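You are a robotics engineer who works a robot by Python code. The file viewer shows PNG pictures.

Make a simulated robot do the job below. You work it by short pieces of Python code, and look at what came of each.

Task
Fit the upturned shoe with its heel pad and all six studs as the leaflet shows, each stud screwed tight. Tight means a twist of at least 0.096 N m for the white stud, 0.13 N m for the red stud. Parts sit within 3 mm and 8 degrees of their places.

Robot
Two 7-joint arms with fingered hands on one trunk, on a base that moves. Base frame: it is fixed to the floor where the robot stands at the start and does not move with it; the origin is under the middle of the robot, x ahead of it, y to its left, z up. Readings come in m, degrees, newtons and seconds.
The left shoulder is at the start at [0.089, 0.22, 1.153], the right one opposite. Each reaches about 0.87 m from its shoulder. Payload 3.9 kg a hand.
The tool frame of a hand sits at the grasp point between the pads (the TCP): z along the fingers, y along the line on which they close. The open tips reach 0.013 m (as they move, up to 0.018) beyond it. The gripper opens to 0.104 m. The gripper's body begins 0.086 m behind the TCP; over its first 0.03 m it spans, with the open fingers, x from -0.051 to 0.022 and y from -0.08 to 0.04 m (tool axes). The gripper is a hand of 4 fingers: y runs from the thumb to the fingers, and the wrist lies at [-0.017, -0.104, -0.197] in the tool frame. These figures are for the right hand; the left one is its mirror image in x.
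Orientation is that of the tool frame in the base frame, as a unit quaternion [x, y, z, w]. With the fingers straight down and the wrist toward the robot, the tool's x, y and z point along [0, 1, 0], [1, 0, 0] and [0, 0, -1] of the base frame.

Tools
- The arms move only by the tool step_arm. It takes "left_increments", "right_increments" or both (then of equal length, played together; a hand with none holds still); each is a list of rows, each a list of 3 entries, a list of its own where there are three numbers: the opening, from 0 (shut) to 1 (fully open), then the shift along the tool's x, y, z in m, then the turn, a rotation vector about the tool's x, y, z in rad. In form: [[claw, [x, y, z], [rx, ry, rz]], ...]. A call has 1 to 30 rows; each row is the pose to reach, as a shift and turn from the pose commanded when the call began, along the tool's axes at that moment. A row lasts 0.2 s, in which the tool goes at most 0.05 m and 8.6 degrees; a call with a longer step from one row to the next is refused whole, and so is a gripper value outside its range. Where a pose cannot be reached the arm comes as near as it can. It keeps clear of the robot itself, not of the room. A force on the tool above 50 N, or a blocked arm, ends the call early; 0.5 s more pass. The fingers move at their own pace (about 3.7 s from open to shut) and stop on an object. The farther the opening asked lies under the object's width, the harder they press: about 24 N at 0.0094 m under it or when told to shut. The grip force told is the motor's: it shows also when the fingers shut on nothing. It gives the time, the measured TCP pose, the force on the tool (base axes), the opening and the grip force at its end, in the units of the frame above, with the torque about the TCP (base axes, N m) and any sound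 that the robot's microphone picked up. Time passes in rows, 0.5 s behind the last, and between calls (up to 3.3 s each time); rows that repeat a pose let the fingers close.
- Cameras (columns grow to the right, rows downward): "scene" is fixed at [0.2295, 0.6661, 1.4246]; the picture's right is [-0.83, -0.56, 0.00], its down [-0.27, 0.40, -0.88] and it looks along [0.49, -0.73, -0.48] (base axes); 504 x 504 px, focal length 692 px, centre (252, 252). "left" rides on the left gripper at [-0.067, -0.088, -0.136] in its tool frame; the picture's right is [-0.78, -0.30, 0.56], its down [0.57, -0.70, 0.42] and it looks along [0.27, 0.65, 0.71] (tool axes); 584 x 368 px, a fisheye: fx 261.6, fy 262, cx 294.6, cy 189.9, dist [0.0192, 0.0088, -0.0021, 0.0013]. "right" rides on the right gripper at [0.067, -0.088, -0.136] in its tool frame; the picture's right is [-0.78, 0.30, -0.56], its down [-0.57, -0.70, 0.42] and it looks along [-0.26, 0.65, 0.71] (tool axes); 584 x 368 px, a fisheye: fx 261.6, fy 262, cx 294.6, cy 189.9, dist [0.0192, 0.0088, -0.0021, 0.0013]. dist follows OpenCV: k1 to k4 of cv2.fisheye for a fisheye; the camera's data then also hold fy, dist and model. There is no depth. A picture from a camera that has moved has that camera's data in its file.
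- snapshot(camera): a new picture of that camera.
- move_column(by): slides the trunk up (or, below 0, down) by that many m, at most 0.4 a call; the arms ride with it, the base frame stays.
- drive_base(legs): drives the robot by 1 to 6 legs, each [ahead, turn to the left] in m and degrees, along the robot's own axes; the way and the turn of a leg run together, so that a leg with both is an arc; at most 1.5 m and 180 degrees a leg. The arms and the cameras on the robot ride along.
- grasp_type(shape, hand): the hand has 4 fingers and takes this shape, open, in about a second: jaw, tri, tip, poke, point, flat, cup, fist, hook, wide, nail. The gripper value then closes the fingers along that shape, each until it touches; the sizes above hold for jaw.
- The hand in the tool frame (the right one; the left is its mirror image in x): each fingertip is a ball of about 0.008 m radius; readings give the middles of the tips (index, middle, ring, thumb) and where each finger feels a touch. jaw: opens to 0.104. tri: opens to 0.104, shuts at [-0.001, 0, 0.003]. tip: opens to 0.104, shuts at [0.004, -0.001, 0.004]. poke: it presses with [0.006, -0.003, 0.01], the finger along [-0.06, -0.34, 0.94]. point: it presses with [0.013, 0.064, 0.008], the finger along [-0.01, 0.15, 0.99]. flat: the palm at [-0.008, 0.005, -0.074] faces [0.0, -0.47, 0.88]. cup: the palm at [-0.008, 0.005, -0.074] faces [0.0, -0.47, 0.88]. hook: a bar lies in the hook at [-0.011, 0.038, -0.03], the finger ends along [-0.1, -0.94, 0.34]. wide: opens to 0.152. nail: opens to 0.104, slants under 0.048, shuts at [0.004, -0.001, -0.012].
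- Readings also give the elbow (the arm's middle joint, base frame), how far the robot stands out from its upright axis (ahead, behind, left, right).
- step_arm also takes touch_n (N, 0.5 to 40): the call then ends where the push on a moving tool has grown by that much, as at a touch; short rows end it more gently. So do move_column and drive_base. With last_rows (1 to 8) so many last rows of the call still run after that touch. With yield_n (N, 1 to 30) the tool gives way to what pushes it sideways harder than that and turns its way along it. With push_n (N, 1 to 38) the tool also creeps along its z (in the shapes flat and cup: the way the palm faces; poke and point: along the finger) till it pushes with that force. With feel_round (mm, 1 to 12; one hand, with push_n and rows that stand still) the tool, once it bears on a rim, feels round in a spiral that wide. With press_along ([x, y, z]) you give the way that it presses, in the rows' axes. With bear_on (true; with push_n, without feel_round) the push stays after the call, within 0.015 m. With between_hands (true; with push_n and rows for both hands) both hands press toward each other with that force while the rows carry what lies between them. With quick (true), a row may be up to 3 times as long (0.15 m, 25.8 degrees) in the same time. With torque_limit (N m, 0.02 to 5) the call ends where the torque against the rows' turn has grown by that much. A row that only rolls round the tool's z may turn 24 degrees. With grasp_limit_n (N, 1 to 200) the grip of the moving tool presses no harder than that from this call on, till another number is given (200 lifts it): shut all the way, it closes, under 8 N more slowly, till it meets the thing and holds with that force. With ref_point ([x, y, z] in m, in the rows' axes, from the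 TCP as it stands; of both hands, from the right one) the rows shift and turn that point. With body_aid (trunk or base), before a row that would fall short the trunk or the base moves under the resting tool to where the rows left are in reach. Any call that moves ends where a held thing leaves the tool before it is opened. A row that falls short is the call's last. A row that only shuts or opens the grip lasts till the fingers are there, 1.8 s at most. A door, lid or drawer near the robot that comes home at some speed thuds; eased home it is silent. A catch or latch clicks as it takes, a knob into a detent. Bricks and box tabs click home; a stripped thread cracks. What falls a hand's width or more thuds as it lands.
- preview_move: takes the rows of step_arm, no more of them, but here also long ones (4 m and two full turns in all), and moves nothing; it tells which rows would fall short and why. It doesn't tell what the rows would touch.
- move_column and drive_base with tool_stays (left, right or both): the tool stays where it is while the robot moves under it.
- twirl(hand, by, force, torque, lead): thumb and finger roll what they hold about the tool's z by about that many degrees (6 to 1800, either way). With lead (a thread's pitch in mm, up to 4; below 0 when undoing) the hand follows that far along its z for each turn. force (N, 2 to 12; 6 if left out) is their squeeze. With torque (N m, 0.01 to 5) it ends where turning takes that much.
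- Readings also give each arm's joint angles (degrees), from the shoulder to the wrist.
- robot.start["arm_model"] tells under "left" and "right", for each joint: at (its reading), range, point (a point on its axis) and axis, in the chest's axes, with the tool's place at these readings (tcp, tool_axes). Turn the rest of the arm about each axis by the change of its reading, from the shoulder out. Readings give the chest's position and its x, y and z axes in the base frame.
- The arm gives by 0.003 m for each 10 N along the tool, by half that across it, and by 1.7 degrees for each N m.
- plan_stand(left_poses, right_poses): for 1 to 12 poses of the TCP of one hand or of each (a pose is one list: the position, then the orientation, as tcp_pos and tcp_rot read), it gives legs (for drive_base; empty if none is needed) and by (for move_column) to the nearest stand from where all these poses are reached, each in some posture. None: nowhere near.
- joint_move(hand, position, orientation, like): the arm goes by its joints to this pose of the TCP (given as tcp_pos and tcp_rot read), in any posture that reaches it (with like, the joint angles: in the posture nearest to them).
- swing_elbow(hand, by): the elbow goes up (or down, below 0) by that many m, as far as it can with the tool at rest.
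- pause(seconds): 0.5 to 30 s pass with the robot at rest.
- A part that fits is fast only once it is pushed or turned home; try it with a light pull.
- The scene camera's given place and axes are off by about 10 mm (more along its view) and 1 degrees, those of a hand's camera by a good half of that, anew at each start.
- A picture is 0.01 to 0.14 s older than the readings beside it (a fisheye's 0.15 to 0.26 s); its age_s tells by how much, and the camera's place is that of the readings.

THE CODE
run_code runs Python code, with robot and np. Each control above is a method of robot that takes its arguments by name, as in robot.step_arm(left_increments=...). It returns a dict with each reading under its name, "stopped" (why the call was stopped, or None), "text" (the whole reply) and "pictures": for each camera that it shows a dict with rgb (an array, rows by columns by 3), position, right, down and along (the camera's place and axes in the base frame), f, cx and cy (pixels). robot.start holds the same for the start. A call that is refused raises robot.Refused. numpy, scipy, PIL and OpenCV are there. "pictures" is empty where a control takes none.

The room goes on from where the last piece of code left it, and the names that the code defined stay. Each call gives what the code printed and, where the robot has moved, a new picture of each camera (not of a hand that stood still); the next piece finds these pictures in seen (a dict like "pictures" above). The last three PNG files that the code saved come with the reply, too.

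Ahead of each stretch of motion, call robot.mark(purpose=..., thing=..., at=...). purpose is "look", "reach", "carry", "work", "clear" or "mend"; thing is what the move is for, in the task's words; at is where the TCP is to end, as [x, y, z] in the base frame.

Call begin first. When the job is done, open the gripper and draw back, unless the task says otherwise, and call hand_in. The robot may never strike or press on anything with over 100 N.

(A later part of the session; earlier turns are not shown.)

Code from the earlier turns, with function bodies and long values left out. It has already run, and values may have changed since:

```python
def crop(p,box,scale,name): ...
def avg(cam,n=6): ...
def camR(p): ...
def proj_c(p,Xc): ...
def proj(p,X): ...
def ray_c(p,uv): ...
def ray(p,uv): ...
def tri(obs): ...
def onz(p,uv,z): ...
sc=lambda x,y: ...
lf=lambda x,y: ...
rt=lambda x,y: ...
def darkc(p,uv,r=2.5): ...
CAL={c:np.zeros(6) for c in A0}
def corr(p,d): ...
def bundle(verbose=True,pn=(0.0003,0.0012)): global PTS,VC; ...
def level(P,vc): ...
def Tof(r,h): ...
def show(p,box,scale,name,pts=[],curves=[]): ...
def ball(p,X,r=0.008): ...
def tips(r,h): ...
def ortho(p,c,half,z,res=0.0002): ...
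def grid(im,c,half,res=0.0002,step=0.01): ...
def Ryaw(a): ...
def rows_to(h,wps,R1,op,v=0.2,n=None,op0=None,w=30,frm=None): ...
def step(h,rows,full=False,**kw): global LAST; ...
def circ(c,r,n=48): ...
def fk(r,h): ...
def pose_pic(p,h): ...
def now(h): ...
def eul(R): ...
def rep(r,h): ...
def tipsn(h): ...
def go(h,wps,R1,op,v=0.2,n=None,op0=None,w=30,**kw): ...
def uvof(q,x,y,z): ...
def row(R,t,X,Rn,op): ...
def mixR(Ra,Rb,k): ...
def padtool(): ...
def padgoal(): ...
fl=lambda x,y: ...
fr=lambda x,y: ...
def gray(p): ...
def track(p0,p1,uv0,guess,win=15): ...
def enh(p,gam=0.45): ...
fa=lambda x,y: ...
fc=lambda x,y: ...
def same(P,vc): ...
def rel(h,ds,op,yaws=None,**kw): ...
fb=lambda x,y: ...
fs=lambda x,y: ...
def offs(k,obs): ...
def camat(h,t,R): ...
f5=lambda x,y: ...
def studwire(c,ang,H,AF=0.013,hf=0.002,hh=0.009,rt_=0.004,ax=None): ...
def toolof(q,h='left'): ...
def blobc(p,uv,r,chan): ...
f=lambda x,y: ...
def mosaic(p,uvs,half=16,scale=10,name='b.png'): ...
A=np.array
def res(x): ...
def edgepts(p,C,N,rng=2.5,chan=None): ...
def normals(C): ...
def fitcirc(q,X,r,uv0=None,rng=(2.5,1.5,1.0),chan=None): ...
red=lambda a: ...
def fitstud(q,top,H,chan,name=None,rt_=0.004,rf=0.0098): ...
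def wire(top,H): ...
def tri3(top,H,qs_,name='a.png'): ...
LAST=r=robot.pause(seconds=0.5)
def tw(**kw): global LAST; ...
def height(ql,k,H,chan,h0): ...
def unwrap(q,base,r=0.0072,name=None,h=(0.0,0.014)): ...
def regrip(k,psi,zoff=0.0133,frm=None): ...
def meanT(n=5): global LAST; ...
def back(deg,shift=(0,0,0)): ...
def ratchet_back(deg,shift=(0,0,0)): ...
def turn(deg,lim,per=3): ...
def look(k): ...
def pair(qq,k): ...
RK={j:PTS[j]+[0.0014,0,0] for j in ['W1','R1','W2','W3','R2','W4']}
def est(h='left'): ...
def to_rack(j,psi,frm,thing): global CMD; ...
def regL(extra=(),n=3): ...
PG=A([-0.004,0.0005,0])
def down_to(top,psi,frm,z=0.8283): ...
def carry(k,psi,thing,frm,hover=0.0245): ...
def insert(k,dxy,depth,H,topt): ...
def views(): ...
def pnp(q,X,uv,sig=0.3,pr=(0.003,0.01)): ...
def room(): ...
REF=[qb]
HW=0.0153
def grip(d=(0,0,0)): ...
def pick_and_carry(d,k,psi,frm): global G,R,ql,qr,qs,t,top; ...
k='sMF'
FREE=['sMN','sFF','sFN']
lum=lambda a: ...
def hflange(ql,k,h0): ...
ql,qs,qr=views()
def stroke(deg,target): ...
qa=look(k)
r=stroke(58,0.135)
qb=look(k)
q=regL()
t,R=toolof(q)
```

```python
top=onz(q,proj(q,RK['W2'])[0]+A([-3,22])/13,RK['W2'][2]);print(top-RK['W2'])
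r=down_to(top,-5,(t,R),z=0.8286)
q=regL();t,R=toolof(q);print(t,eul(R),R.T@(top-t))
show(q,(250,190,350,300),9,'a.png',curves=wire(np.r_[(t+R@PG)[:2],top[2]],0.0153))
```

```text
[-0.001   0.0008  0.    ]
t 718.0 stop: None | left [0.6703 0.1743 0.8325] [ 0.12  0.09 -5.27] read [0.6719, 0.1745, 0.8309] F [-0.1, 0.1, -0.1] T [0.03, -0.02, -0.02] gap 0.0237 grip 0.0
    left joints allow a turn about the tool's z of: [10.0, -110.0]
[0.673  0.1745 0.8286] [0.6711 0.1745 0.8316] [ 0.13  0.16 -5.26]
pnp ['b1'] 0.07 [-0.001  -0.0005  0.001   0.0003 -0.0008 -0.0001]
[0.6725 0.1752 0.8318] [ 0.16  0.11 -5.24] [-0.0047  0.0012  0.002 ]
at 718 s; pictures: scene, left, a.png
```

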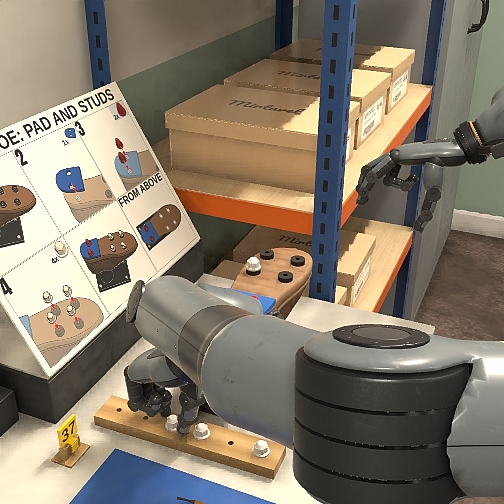

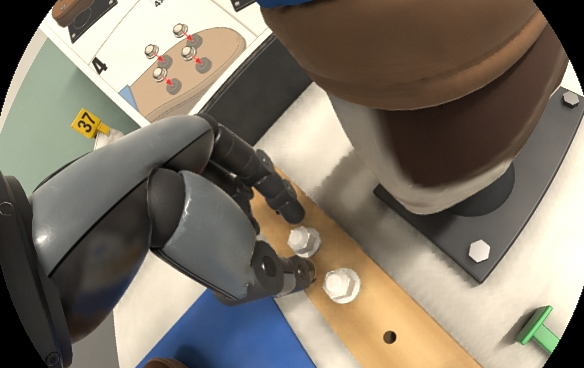

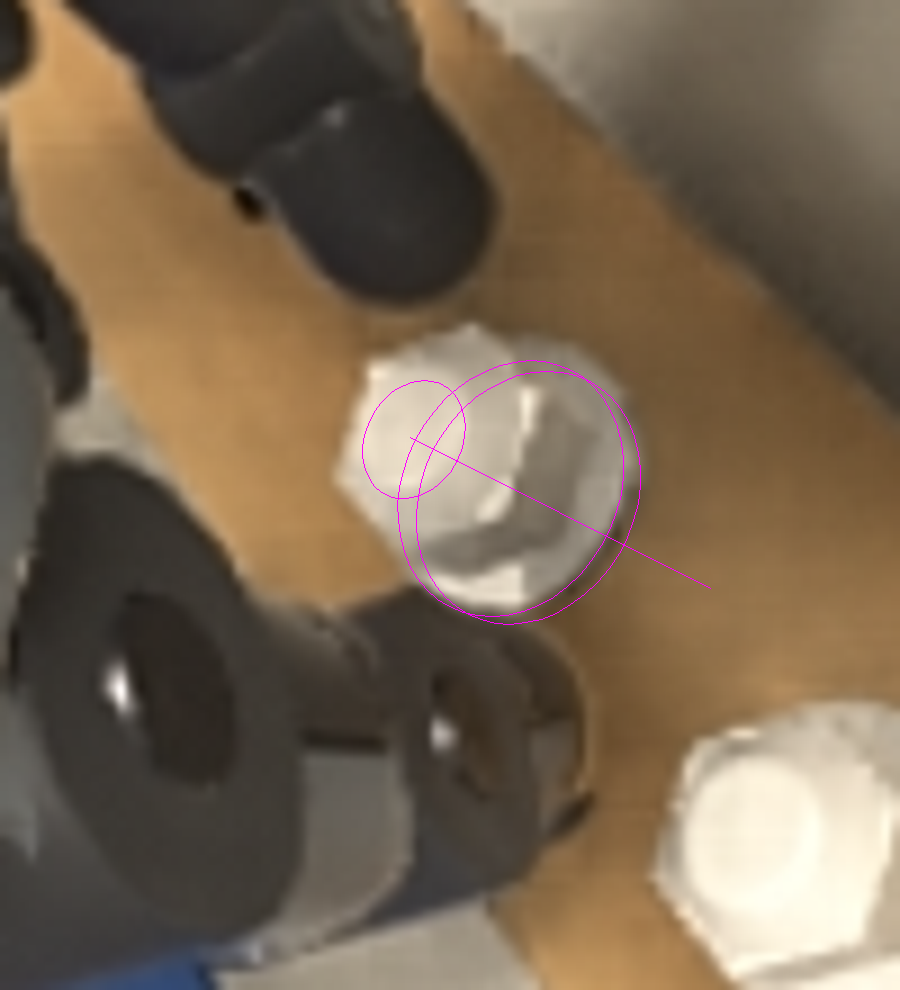

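```python
def regL(extra=(),n=3):
    L=corr(avg('left',n),CAL['left']);t,R=est();c=camat('left',t+A([0.0008,0,-0.0008])*(t[2]>0.93),R)
    for a in ('position','right','down','along'): L[a]=c[a]
    o={}
    for kk,rr0 in [(a,0.0031) for a in FREE+list(extra)]+[(a,0.0055) for a in ('b1','b2','b3')]:
        p0=proj(L,PTS[kk])[0]
        if not((322<p0[0]<565 and 6<p0[1]<360) or (150<p0[0]<565 and 305<p0[1]<360)): continue
        try:
            if kk[0]=='s':
                c_=[fitcirc(L,PTS[kk],rr0,g0,rng=(1.8,1.2,1)) for g0 in (darkc(L,p0,5),p0)]
                uv,rr,e=min(c_,key=lambda v:abs(v[1]-0.00315)*1000+v[2]);ok=abs(rr-rr0)<0.0003 and e<0.25
            else: uv,rr,e=fitcirc(L,PTS[kk],rr0,rng=(3,2,1.5));ok=abs(rr-rr0)<0.0004 and e<0.4
        except Exception: continue
        if ok and np.linalg.norm(uv-p0)<(4 if kk[0]=='s' else 3): o[kk]=(uv,.15 if kk[0]=='s' else .3)
    if not o: print('no landmarks');return L
    ql,e,dd=pnp(L,A([PTS[a] for a in o]),A([v[0] for v in o.values()]),A([v[1] for v in o.values()]),pr=(0.0008,0.0015))
    print('pnp',list(o),np.abs(e).max().round(2),dd);return ql
k='sFF';FREE=['sMN','sFN']
pick_and_carry((0.0,0.0012,0.0020),k,8,(t,R))
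```

```text
t 719.7 stop: None | left [0.6726 0.175  0.8297] [ 0.06  0.21 -5.12] read [0.6731, 0.1745, 0.83] F [0.7, -0.1, -0.4] T [0.01, 0.0, 0.01] gap 0.0121 grip 9.8
    left_mean force: [0.17, -0.13, 0.12]
    left_touch: [[-0.0063, 0.0081, 0.0045], -, -, [-0.0008, -0.0065, 0.0014]]
    right_mean force: [0.06, -0.01, -0.11]
    left joints allow a turn about the tool's z of: [10.0, -110.0]
t 724.2 stop: None | left [ 0.6918 -0.0734  0.9784] [ 0.01 -0.29  7.86] read [0.693, -0.0724, 0.979] F [0.4, 0.0, 0.1] T [0.03, -0.03, -0.01] gap 0.0106 grip 9.9
    left_mean force: [0.06, 0.22, -0.22]
    left_touch: [[-0.0062, 0.0076, 0.0039], -, -, [-0.003, -0.0073, 0.0032]]
    right_mean force: [0.04, 0.26, 0.04]
    left joints allow a turn about the tool's z of: [40.0, -40.0]
pnp ['sMN', 'sFN'] 0.06 [ 0.001   0.0003 -0.0002 -0.0004  0.0004 -0.0007]
[ 0.6927 -0.0736  0.9776] [-0.09 -0.23  7.89]
[0.0008 0.0001 0.0278] [[292.8587 237.2296]]
at 724 s; pictures: scene, left, a.png, b.png
```

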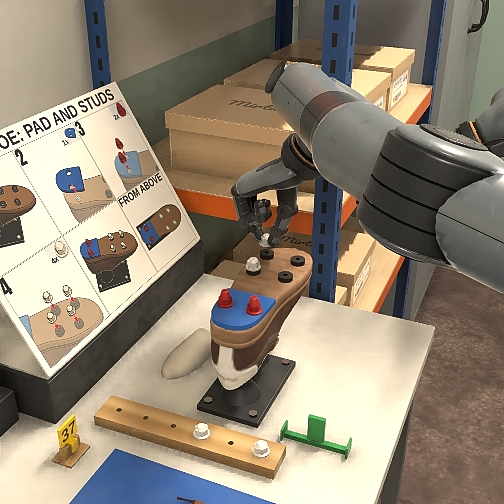

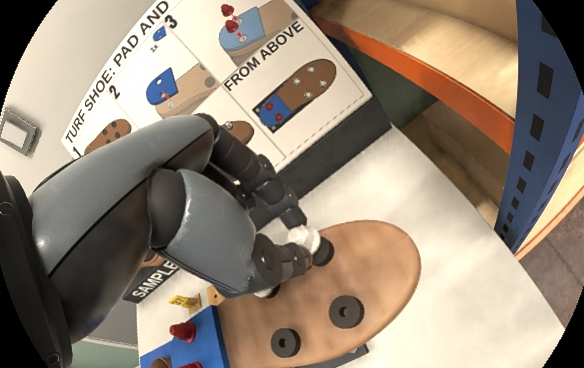

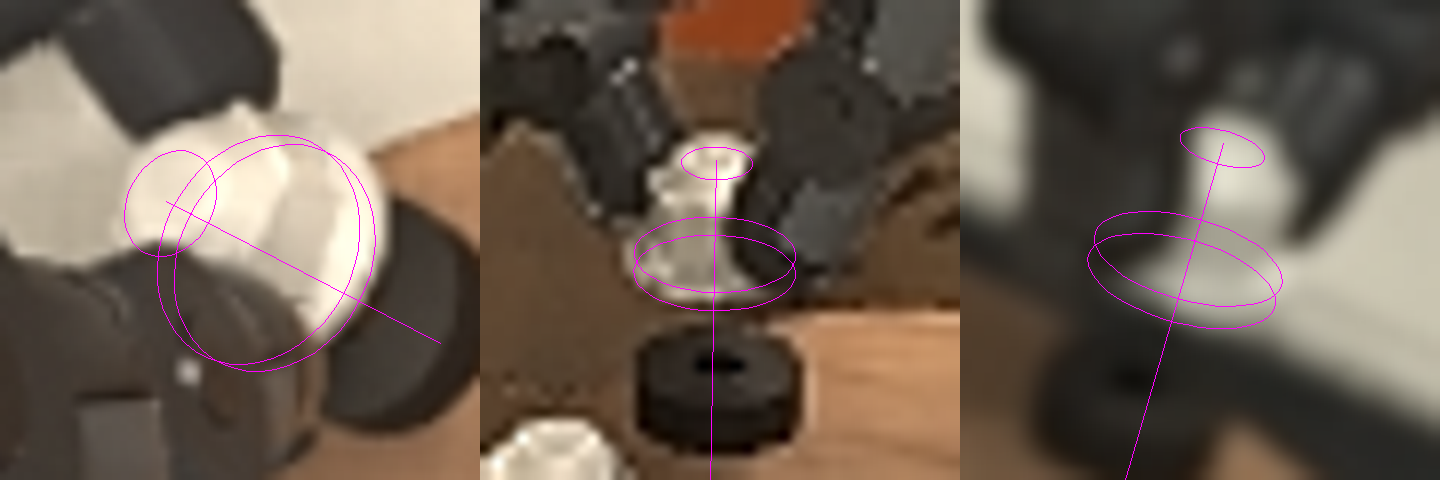

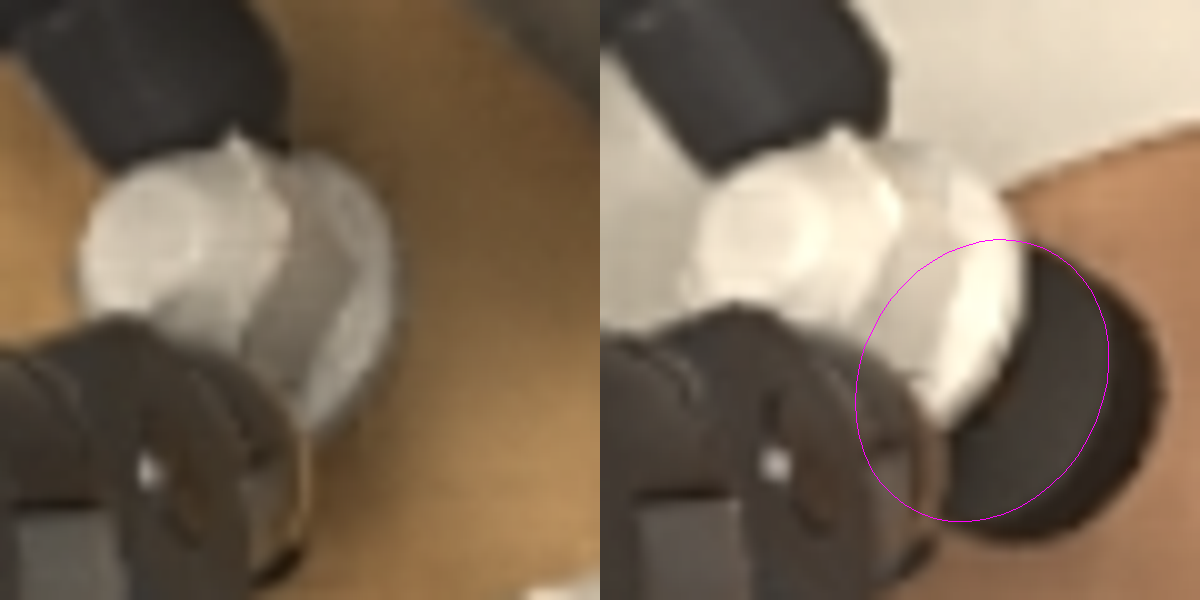

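```python
ql=insert(k,(-0.0021,0.0012),0.0093,HW,A([-0.0054,0.0015,-0.001]))
show(ql,(278,212,338,272),12,'b.png',curves=[circ(PTS[k],0.0102)]);print(hflange(ql,k,0.003))
```

```text
t 726.1 stop: stopped in row 6 (left hand): the force on the tool changed by as much as was asked; the commanded pose now lies on the row's line, as far along as the tool got | left [ 0.6901 -0.0736  0.9698] [ 0.04 -0.29  7.88] read [0.6912, -0.073, 0.9687] F [0.8, 0.1, -1.6] T [0.01, -0.01, -0.01] gap 0.0102 grip 10.1
    left_touch: [[-0.0052, 0.0083, 0.0033], -, -, [-0.0018, -0.0064, 0.0038]]
    left joints allow a turn about the tool's z of: [40.0, -40.0]
    stopped in row 6 (left hand): the force on the tool changed by as much as was asked; the commanded pose now lies on the row's line, as far along as the tool got
pnp ['sMN', 'sFN'] 0.08 [ 0.0006  0.0003  0.0001 -0.0004  0.0002 -0.0008]
[ 0.6912 -0.0732  0.9682] [-0.01 -0.2   7.92] top [ 0.0005 -0.0007  0.0183]
2.65
at 726 s; pictures: scene, left, a.png, b.png
```

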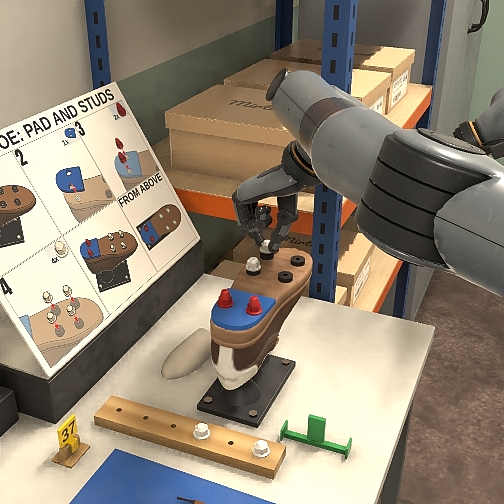

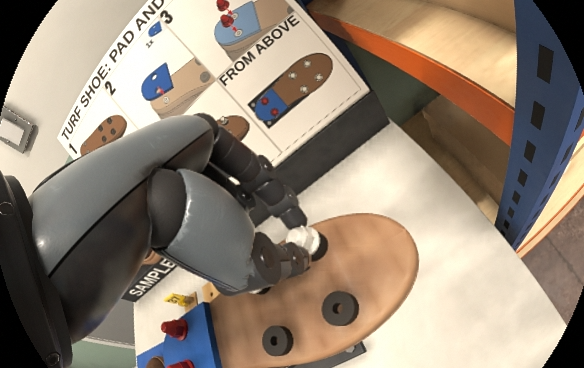

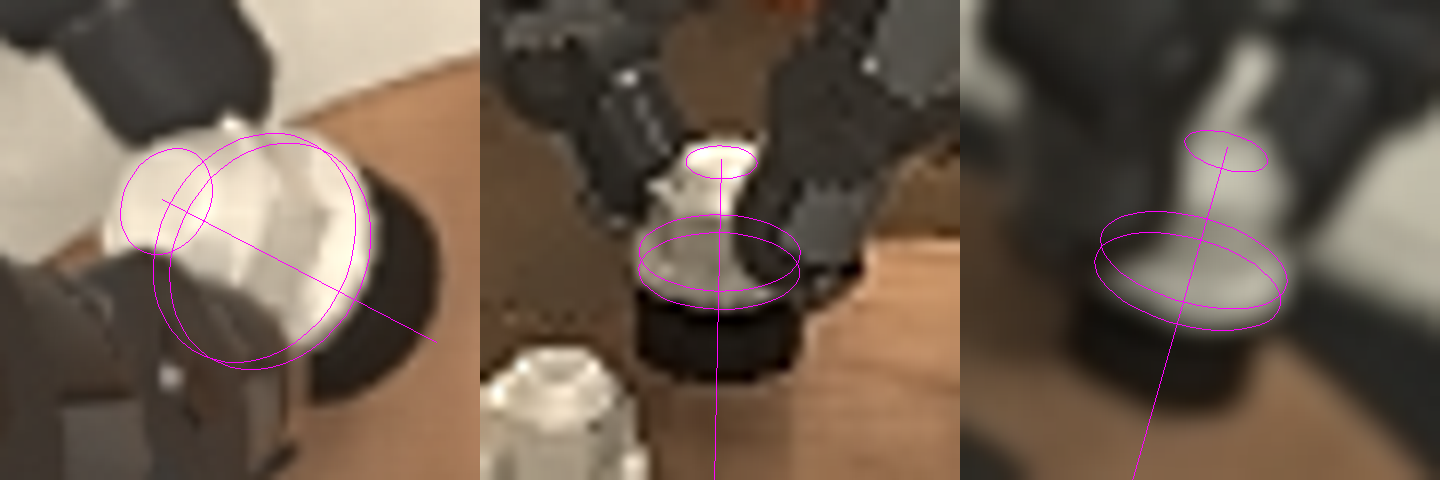

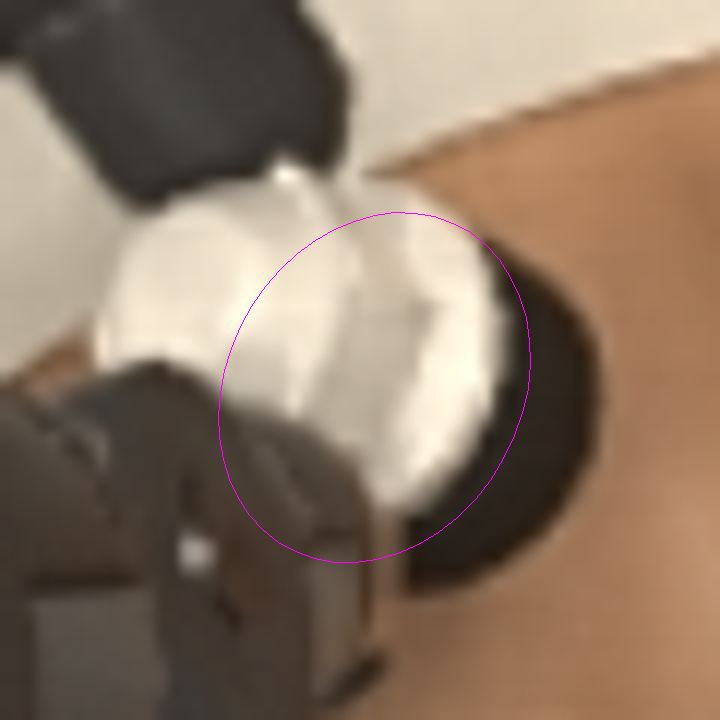

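```python
def run_in(k,h0,calls=3):
    global ql
    robot.mark(purpose='work',thing='white stud',at=(PTS[k]+[0,0.003,0.013]).tolist())
    qq=[];h=h0
    for i in range(calls):
        r=tw(by=480,lead=1.0,force=6,torque=0.06);ql=look(k);hp=h;h=hflange(ql,k,(h-1)/1000);print('flange',h,r['left_joint angles']);qq.append(ql)
        t,R=toolof(ql)
        if r['stopped'] or r['fingers rolled']<360 or np.linalg.norm((R.T@(PTS[k]+[0,0,.01]-t))[:2])>0.0062 or hp-h<0.4 or h<h0-3.2 or r['left_joint angles'][6]<-152: break
    pair(qq,k)
    ql,qs,qr=views();tri3(PTS[k]+[0,0,0.0148],HW,[(ql,30),(qs,20),(qr,20)],'c.png')
run_in(k,2.65)
```

```text
t 784.3 stop: None | left [ 0.6912 -0.0772  0.9677] [  0.44  -0.35 -11.51] read [0.6911, -0.078, 0.969] F [0.2, -0.1, -0.4] T [0.01, -0.03, 0.0] gap 0.0172 grip 0.0
    left_mean force: [-0.19, -0.37, 0.04]
    right_mean force: [0.17, -0.01, 0.27]
    fingers rolled: 320.0
    strokes: 10
pnp ['sMN', 'sFN', 'b2'] 0.29 [ 0.0003  0.0007  0.0001  0.     -0.0007 -0.    ]
  tool [ 0.6914 -0.077   0.9674] [  0.48  -0.37 -11.47] stud in tool [-0.0004  0.0016  0.0066] tips [-0.0082, 0.0167, 0.0035] [-0.0006, -0.0183, 0.0034]
flange 2.14 [97.3, 26.9, -86.7, 55.6, -100.0, 56.2, -136.3]
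pnp ['sMN', 'sFN', 'b2'] 0.28 [ 0.0004  0.0007  0.      0.     -0.0007  0.    ]
at 784 s; pictures: scene, left, a.png, b.png, c.png
```

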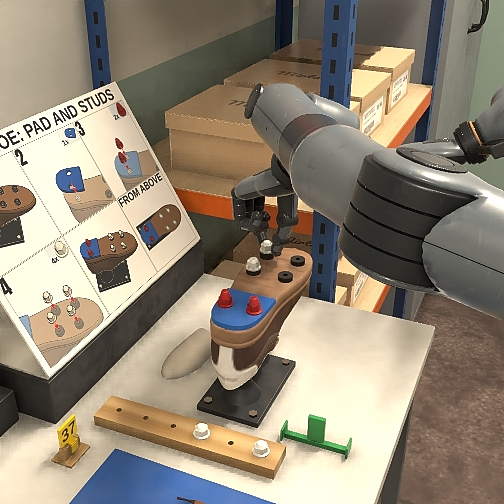

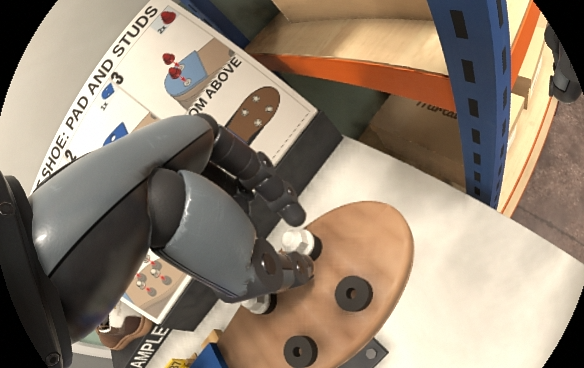

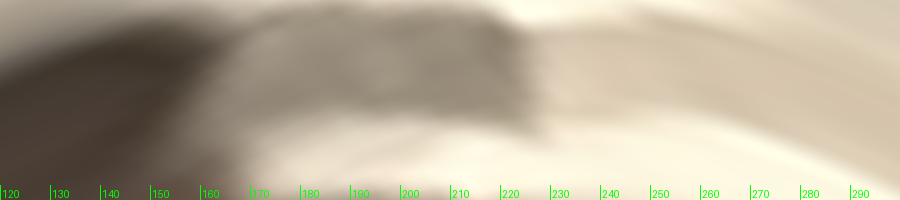

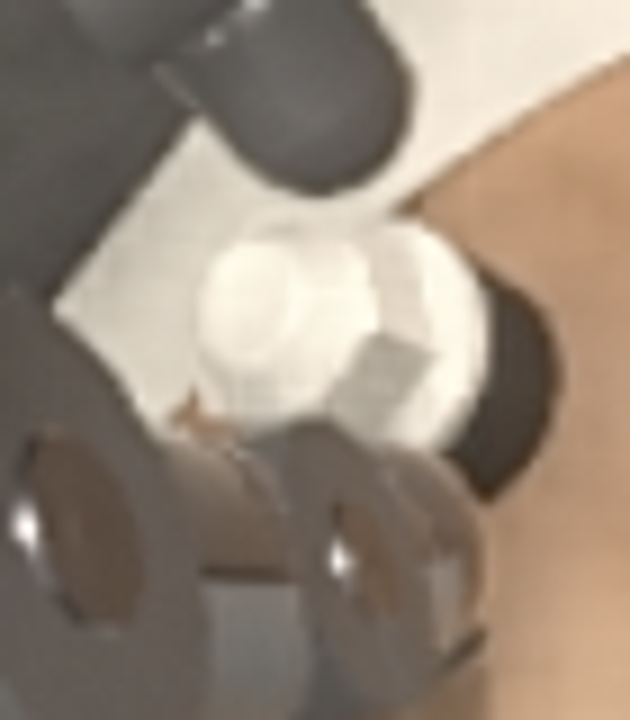

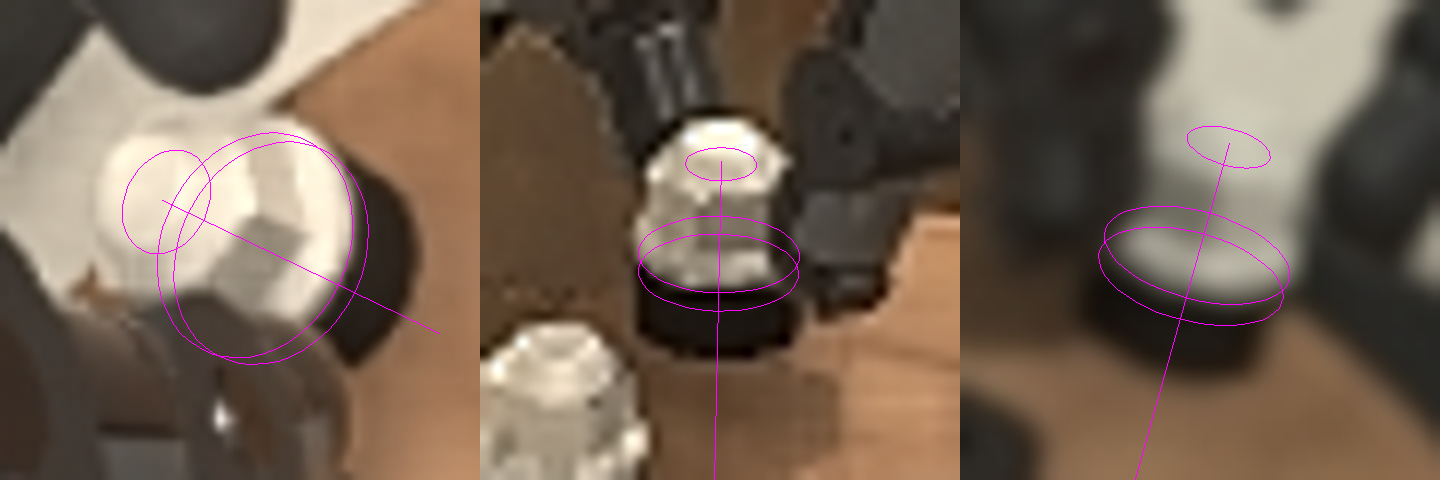

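```python
run_in(k,2.14,calls=3)
```

```text
t 842.9 stop: None | left [ 0.6901 -0.0781  0.9671] [  2.38  -0.62 -11.68] read [0.6895, -0.0766, 0.966] F [-1.0, -0.9, 0.2] T [0.0, -0.01, 0.03] gap 0.015 grip 0.0
    left_mean force: [-0.95, -1.17, 0.04]
    left_touch: [[-0.0035, 0.0096, 0.0038], -, -, [0.0008, -0.007, 0.0032]]
    right_mean force: [-0.23, 0.2, 0.04]
    fingers rolled: 360.0
    strokes: 12
pnp ['sMN', 'sFN', 'b2'] 0.23 [ 0.0003  0.0002 -0.0002 -0.0002 -0.0008 -0.0009]
  tool [ 0.6904 -0.0769  0.966 ] [  2.37  -0.63 -11.64] stud in tool [-0.0004  0.0026  0.0052] tips [-0.008, 0.0152, 0.0042] [-0.0014, -0.0148, 0.003]
flange 1.5 [98.6, 26.3, -88.8, 55.6, -99.9, 56.3, -135.8]
t 906.2 stop: None | left [ 0.6907 -0.0772  0.9686] [  3.25  -1.89 -12.76] read [0.6914, -0.0768, 0.9666] F [-0.3, -0.8, -0.3] T [0.0, 0.0, 0.01] gap 0.0233 grip 0.1
    left_mean force: [0.67, -0.25, 0.11]
    right_mean force: [0.03, 0.34, -0.13]
    fingers rolled: 300.0
    strokes: 10
pnp ['sMN', 'sFN', 'b2'] 0.34 [ 0.0006  0.0001  0.0001  0.0002 -0.0008 -0.    ]
  tool [ 0.6919 -0.0769  0.9666] [  3.32  -2.   -12.76] stud in tool [-0.0008  0.001   0.0058] tips [-0.0079, 0.0192, 0.0037] [0.0001, -0.0214, 0.0032]
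flange 1.0 [99.1, 26.6, -89.5, 56.7, -101.1, 55.3, -135.4]
pnp ['sMN', 'sFN', 'b2'] 0.35 [ 0.0006  0.0001  0.0001  0.0002 -0.0008  0.    ]
at 906 s; pictures: scene, left, a.png, b.png, c.png
```

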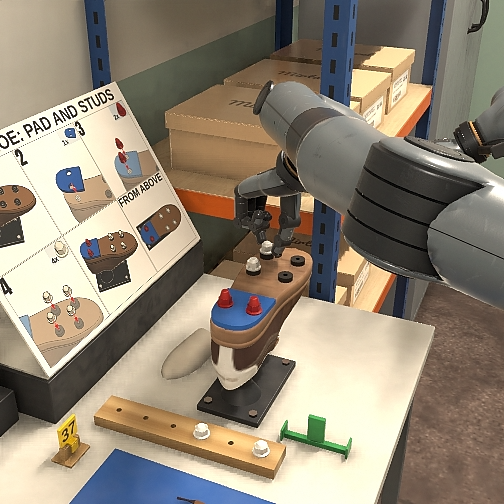

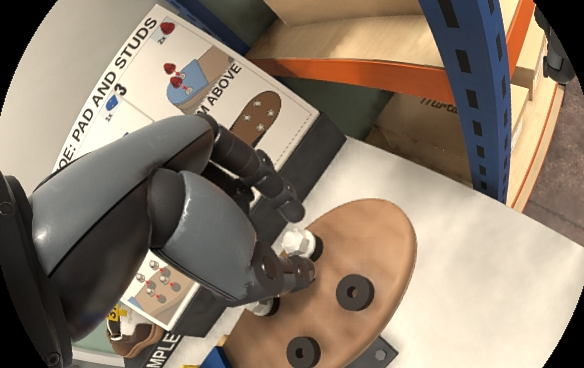

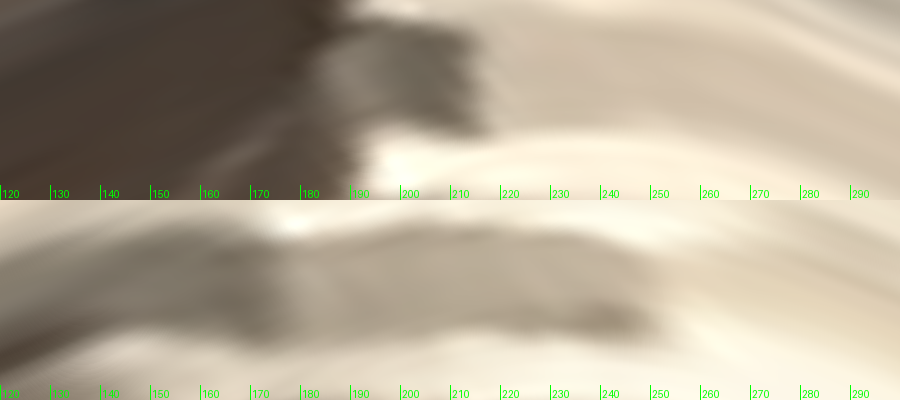

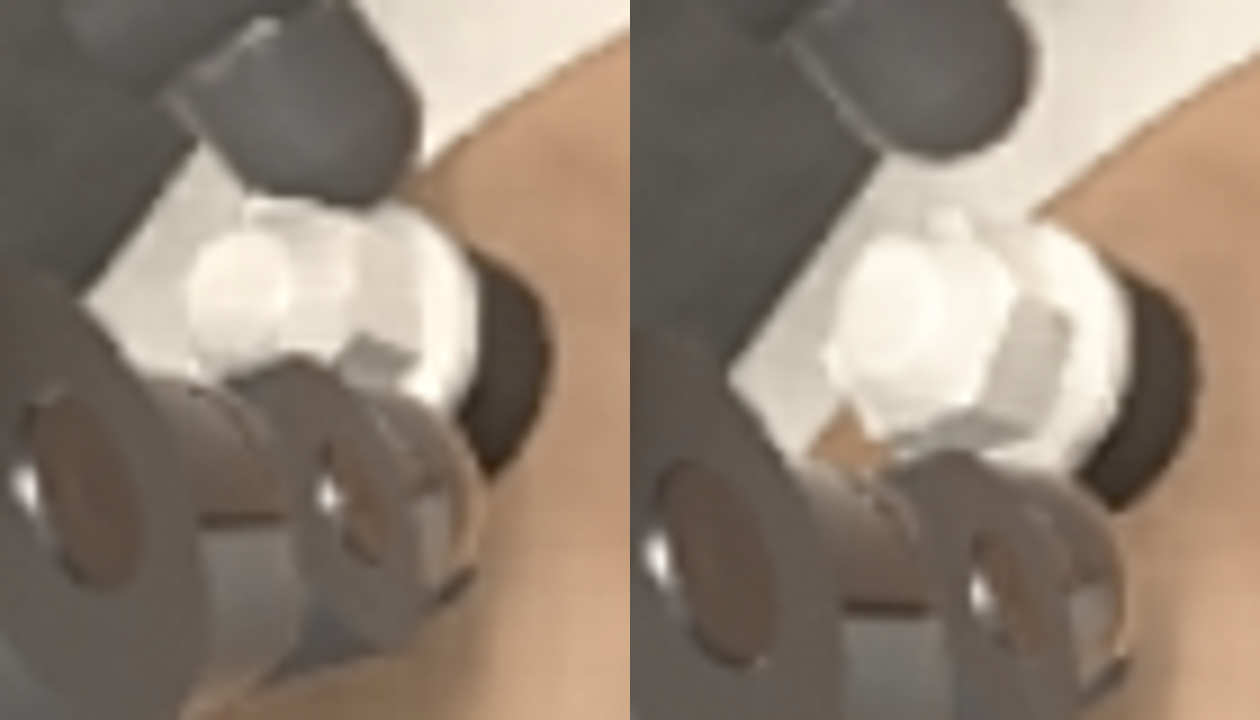

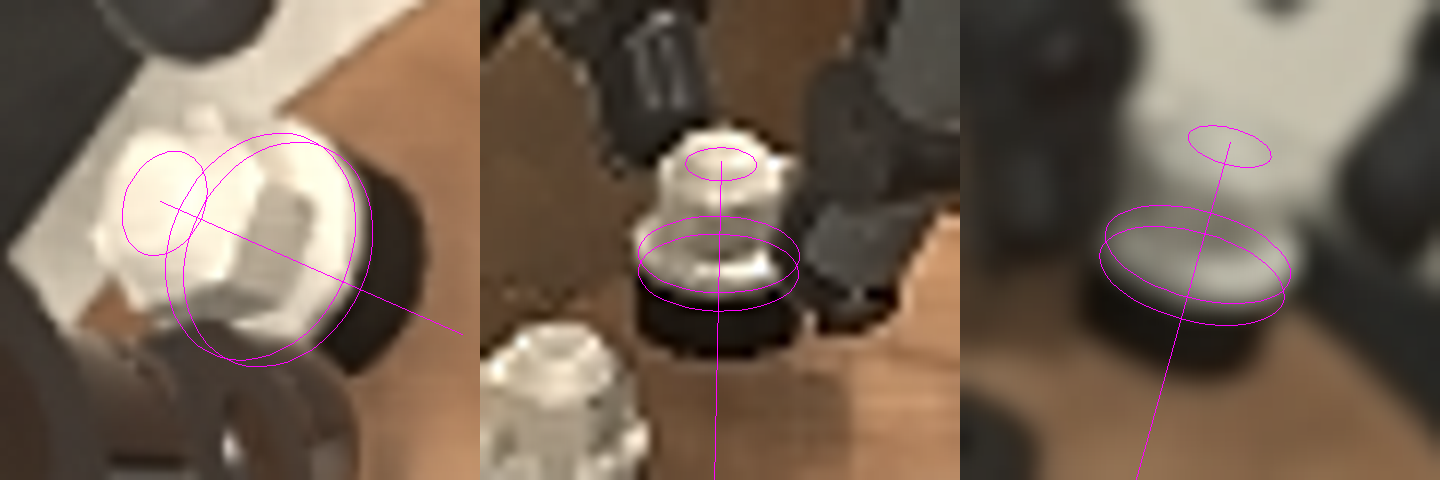

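```python
def recentre(k,psi,zoff,frm,pc=(-0.002,0.001,0)):
    Rg=Ryaw(psi);Xg=PTS[k]+[0,0,zoff]-Rg@A(pc)
    return step('left',rows_to('left',[Xg],Rg,max(0.2,LAST['left_finger_gap']/0.104),frm=frm,w=35))
recentre(k,-5,0.0135,toolof(ql))
r=tw(by=480,lead=0.9,force=7);ql=look(k);print('flange',hflange(ql,k,0.0),r['left_joint angles'])
pair([ql],k)
```

```text
t 907.1 stop: None | left [ 0.6907 -0.0748  0.9664] [ 0.05  0.12 -4.77] read [0.6918, -0.0753, 0.9657] F [-0.1, 0.2, -0.4] T [-0.02, -0.03, -0.01] gap 0.0226 grip 0.0
    left joints allow a turn about the tool's z of: [30.0, -50.0]
t 968.5 stop: None | left [ 0.6883 -0.0774  0.965 ] [  1.05  -0.57 -14.49] read [0.689, -0.0783, 0.9653] F [0.5, -0.2, -0.1] T [0.02, 0.01, -0.01] gap 0.013 grip 0.1
    left_mean force: [-0.31, -0.03, 0.59]
    right_mean force: [0.03, -0.23, -0.37]
    fingers rolled: 370.0
    strokes: 12
pnp ['sMN', 'sFN', 'b2'] 0.17 [ 0.0002  0.0002  0.0001  0.     -0.0007 -0.0009]
  tool [ 0.6892 -0.0777  0.9641] [  0.99  -0.59 -14.46] stud in tool [0.001  0.0036 0.0034] tips [-0.0084, 0.0158, 0.005] [0.0007, -0.0138, 0.0033]
flange -0.0 [97.5, 27.5, -88.2, 56.6, -98.3, 54.1, -138.9]
at 969 s; pictures: scene, left, a.png, b.png
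```

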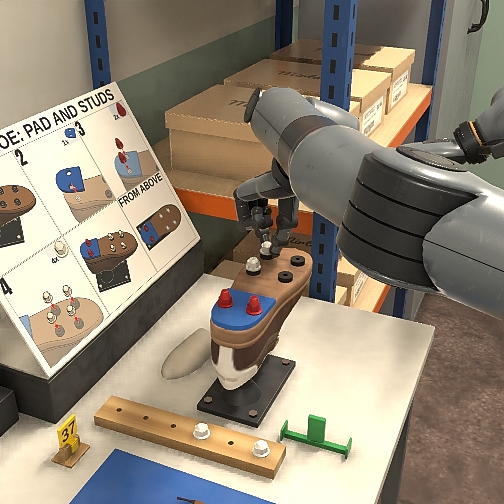

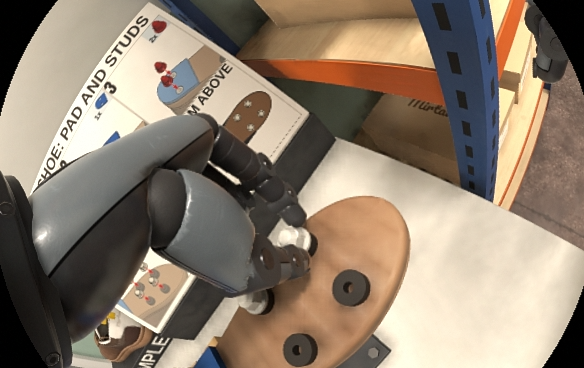

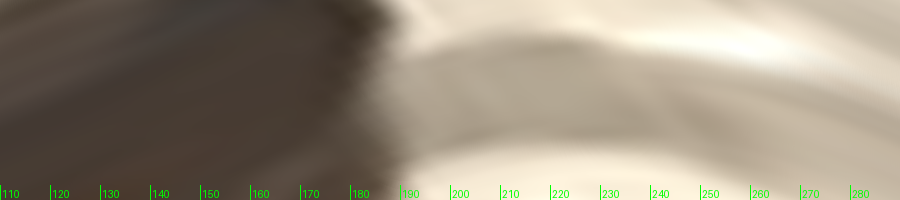

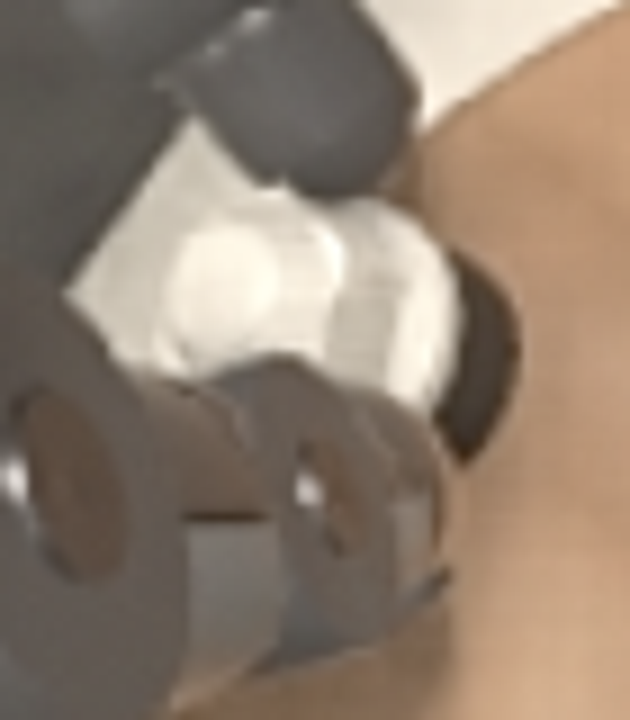

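```python
r=tw(by=330,lead=0.8,force=7,torque=0.06);ql=look(k);print('flange',hflange(ql,k,0.0),r['left_joint angles'])
pair([ql],k)
ql,qs,qr=views();tri3(PTS[k]+[0,0,0.0148],HW,[(ql,30),(qs,20),(qr,20)],'c.png')
```

```text
t 1021.4 stop: None | left [ 0.6904 -0.0764  0.9648] [ 2.53 -1.13 -5.06] read [0.6912, -0.0759, 0.966] F [0.4, -0.5, 1.2] T [-0.01, 0.0, 0.01] gap 0.0128 grip 0.1
    left_mean force: [0.47, -0.14, 1.05]
    left_touch: [[-0.0068, 0.0079, 0.005], -, -, -]
    right_mean force: [0.42, -0.09, 0.02]
    fingers rolled: 330.0
    strokes: 11
pnp ['sMN', 'sFN', 'b2'] 0.3 [ 0.001   0.0004 -0.0005  0.0003 -0.0004  0.0004]
  tool [ 0.6906 -0.0764  0.9645] [ 2.58 -1.06 -5.  ] stud in tool [-0.0012  0.0024  0.0037] tips [-0.0081, 0.0151, 0.0055] [0.0007, -0.0138, 0.0033]
flange -0.12 [100.5, 24.5, -91.1, 54.8, -101.4, 59.0, -127.4]
pnp ['sMN', 'sFN', 'b2'] 0.29 [ 0.001   0.0004 -0.0005  0.0003 -0.0004  0.0003]
at 1021 s; pictures: scene, left, a.png, b.png, c.png
```

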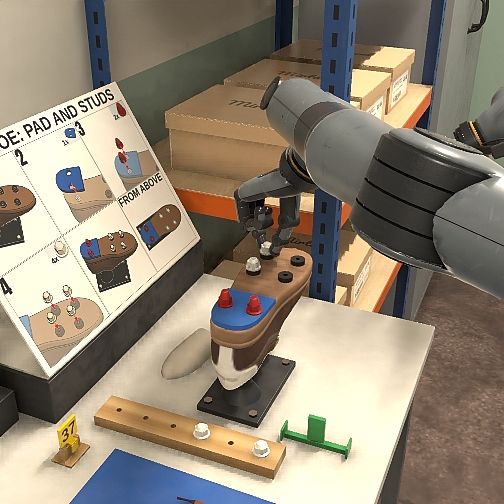

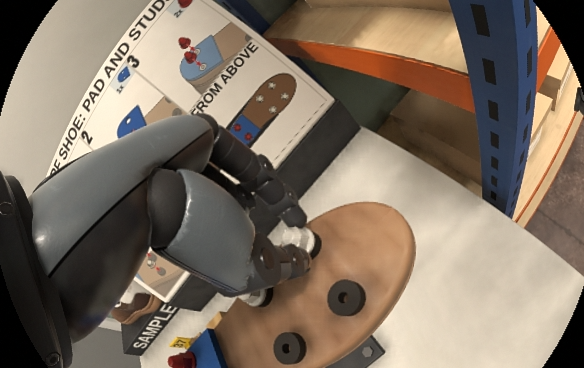

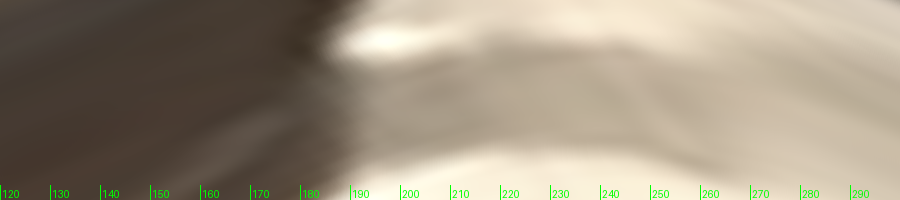

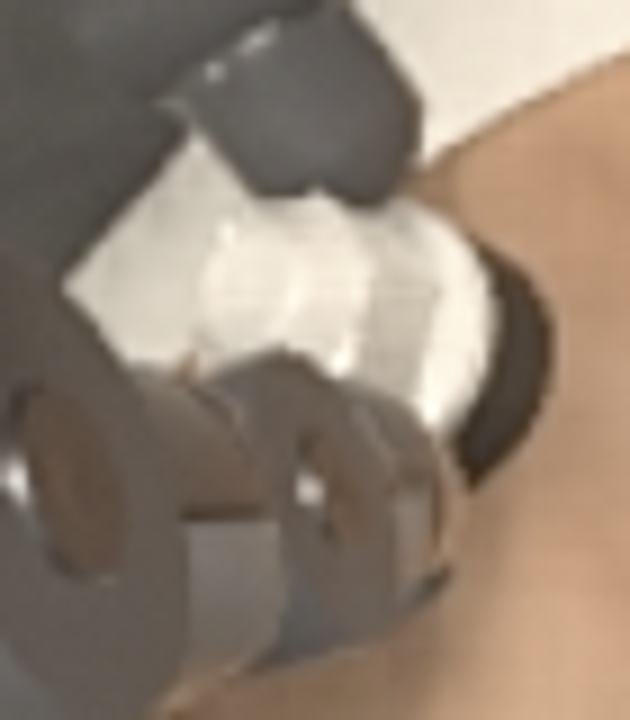

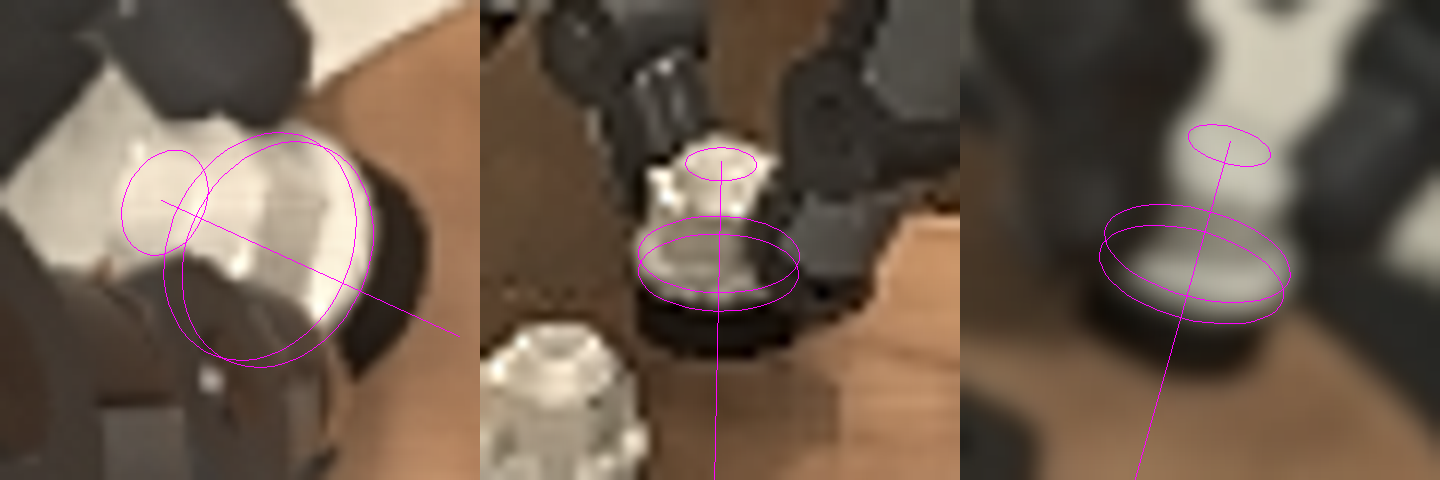

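```python
def stroke(deg,target):
    T0=LAST['left_torque'][2];T0=min(max(T0,0.0),0.12)
    return turn(deg,max(0.05,target-T0),per=2.4)
def finish(k,psi,first,n=3,target=0.115,frm=None):
    global qb
    if psi is not None: regrip(k,psi,zoff=0.0128,frm=frm)
    qq=[]
    for i in range(n):
        if i or psi is None:
            t,R=toolof(qb);e=R.T@(PTS[k]+[0,0,0.0128]-t)-A([-0.0031,0,0]);ratchet_back(60,np.clip(e*0.7,-0.0015,0.0015))
        r=stroke(first if (i==0 and psi is not None) else 60,target)
        if 'sound' in r['text'] or 'crack' in r['text']: print(r['text']);break
        if r['stopped'] or r['left_torque'][2]>0.09:
            T,F=meanT(3);qb=look(k);qq.append(qb);print('flange',hflange(qb,k,0.0))
            if r['stopped'] or T[2]>0.125: break
        else: qb=look(k);qq.append(qb)
    pair(qq,k)
finish(k,0,30,n=3,frm=toolof(ql))
```

```text
t 1023.3 stop: None | left [ 0.6927 -0.0744  0.9647] [-0.08 -0.22 -0.  ] read [0.6933, -0.0738, 0.9642] F [-0.1, 0.7, 1.0] T [-0.02, -0.07, 0.07] gap 0.0098 grip 7.9
    left_mean force: [0.24, 0.14, 0.39]
    left_touch: [[-0.0069, 0.0071, 0.0058], -, -, [-0.0011, -0.0092, 0.003]]
    right_mean force: [0.08, -0.1, -0.2]
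    left joints allow a turn about the tool's z of: [30.0, -40.0]
t 1026.4 stop: None | left [ 0.6928 -0.0766  0.9646] [  0.18  -0.24 -30.31] read [0.6949, -0.0752, 0.9634] F [-0.9, -3.7, -0.4] T [-0.07, -0.02, -0.01] gap 0.0074 grip 23.7
    left_touch: [[-0.0065, 0.0052, 0.0039], -, -, [0.0001, -0.0072, 0.0026]]
    left joints allow a turn about the tool's z of: [0.0, -70.0]
pnp ['sMN', 'sFN', 'b2'] 0.42 [ 0.0006 -0.0003 -0.0003  0.0002 -0.0016 -0.0044]
  tool [ 0.6941 -0.076   0.9632] [  0.08  -0.26 -30.14] stud in tool [-0.002  -0.0002  0.0023] tips [-0.0077, 0.0106, 0.0043] [0.0018, -0.0131, 0.0026]
t 1030.1 stop: None | left [ 0.6909 -0.0769  0.9636] [-0.04 -0.06 29.88] read [0.6919, -0.0756, 0.9631] F [0.8, -2.8, -0.4] T [-0.01, -0.03, 0.05] gap 0.0117 grip 24.0
    left_mean force: [0.31, -0.51, -0.07]
    left_touch: [[-0.0048, 0.0067, 0.0026], -, -, [0.0, -0.0072, 0.0023]]
    right_mean force: [-0.14, 0.2, -0.08]
    left joints allow a turn about the tool's z of: [60.0, -10.0]
t 1035.5 stop: None | left [ 0.6932 -0.0746  0.9652] [  0.11  -0.07 -30.23] read [0.6945, -0.0745, 0.9636] F [-2.5, -1.2, 0.8] T [-0.04, 0.02, 0.02] gap 0.0113 grip 24.3
    left_touch: [[-0.0061, 0.0059, 0.0036], -, -, [-0.0021, -0.0082, 0.0018]]
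    left joints allow a turn about the tool's z of: [0.0, -70.0]
pnp ['sFN'] 0.04 [ 0.0007 -0.0017  0.0004  0.0009  0.0003 -0.0004]
  tool [ 0.6951 -0.0763  0.9635] [ -0.03  -0.12 -30.2 ] stud in tool [-0.0022 -0.0012  0.0027] tips [-0.0083, 0.0095, 0.0035] [-0.0002, -0.0132, 0.0018]
t 1039.2 stop: None | left [ 0.6906 -0.0724  0.9645] [ 0.21 -0.16 29.91] read [0.6908, -0.0714, 0.9645] F [1.7, -2.4, -0.5] T [0.03, -0.06, 0.03] gap 0.0117 grip 24.1
    left_mean force: [0.46, -0.12, 0.31]
    left_touch: [[-0.0059, 0.0056, 0.0027], -, -, [-0.0003, -0.0072, -0.0001]]
    right_mean force: [0.01, 0.03, 0.11]
    left joints allow a turn about the tool's z of: [60.0, -20.0]
t 1044.5 stop: None | left [ 0.6944 -0.0727  0.965 ] [  0.04  -0.48 -30.06] read [0.6953, -0.0731, 0.9645] F [3.6, -2.3, 0.3] T [-0.03, -0.03, 0.08] gap 0.011 grip 24.7
    left_touch: [[-0.0069, 0.0064, 0.004], -, -, [-0.0016, -0.0063, 0.0024]]
    left joints allow a turn about the tool's z of: [0.0, -70.0]
pnp ['sMN', 'sFN', 'b2'] 0.25 [ 0.0015 -0.0007 -0.0002  0.0002  0.0013 -0.001 ]
  tool [ 0.6944 -0.0744  0.9633] [ -0.11  -0.37 -30.01] stud in tool [-0.0035  0.0003  0.0025] tips [-0.0084, 0.0109, 0.004] [0.0001, -0.0127, 0.0018]
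at 1045 s; pictures: scene, left, a.png, b.png
```

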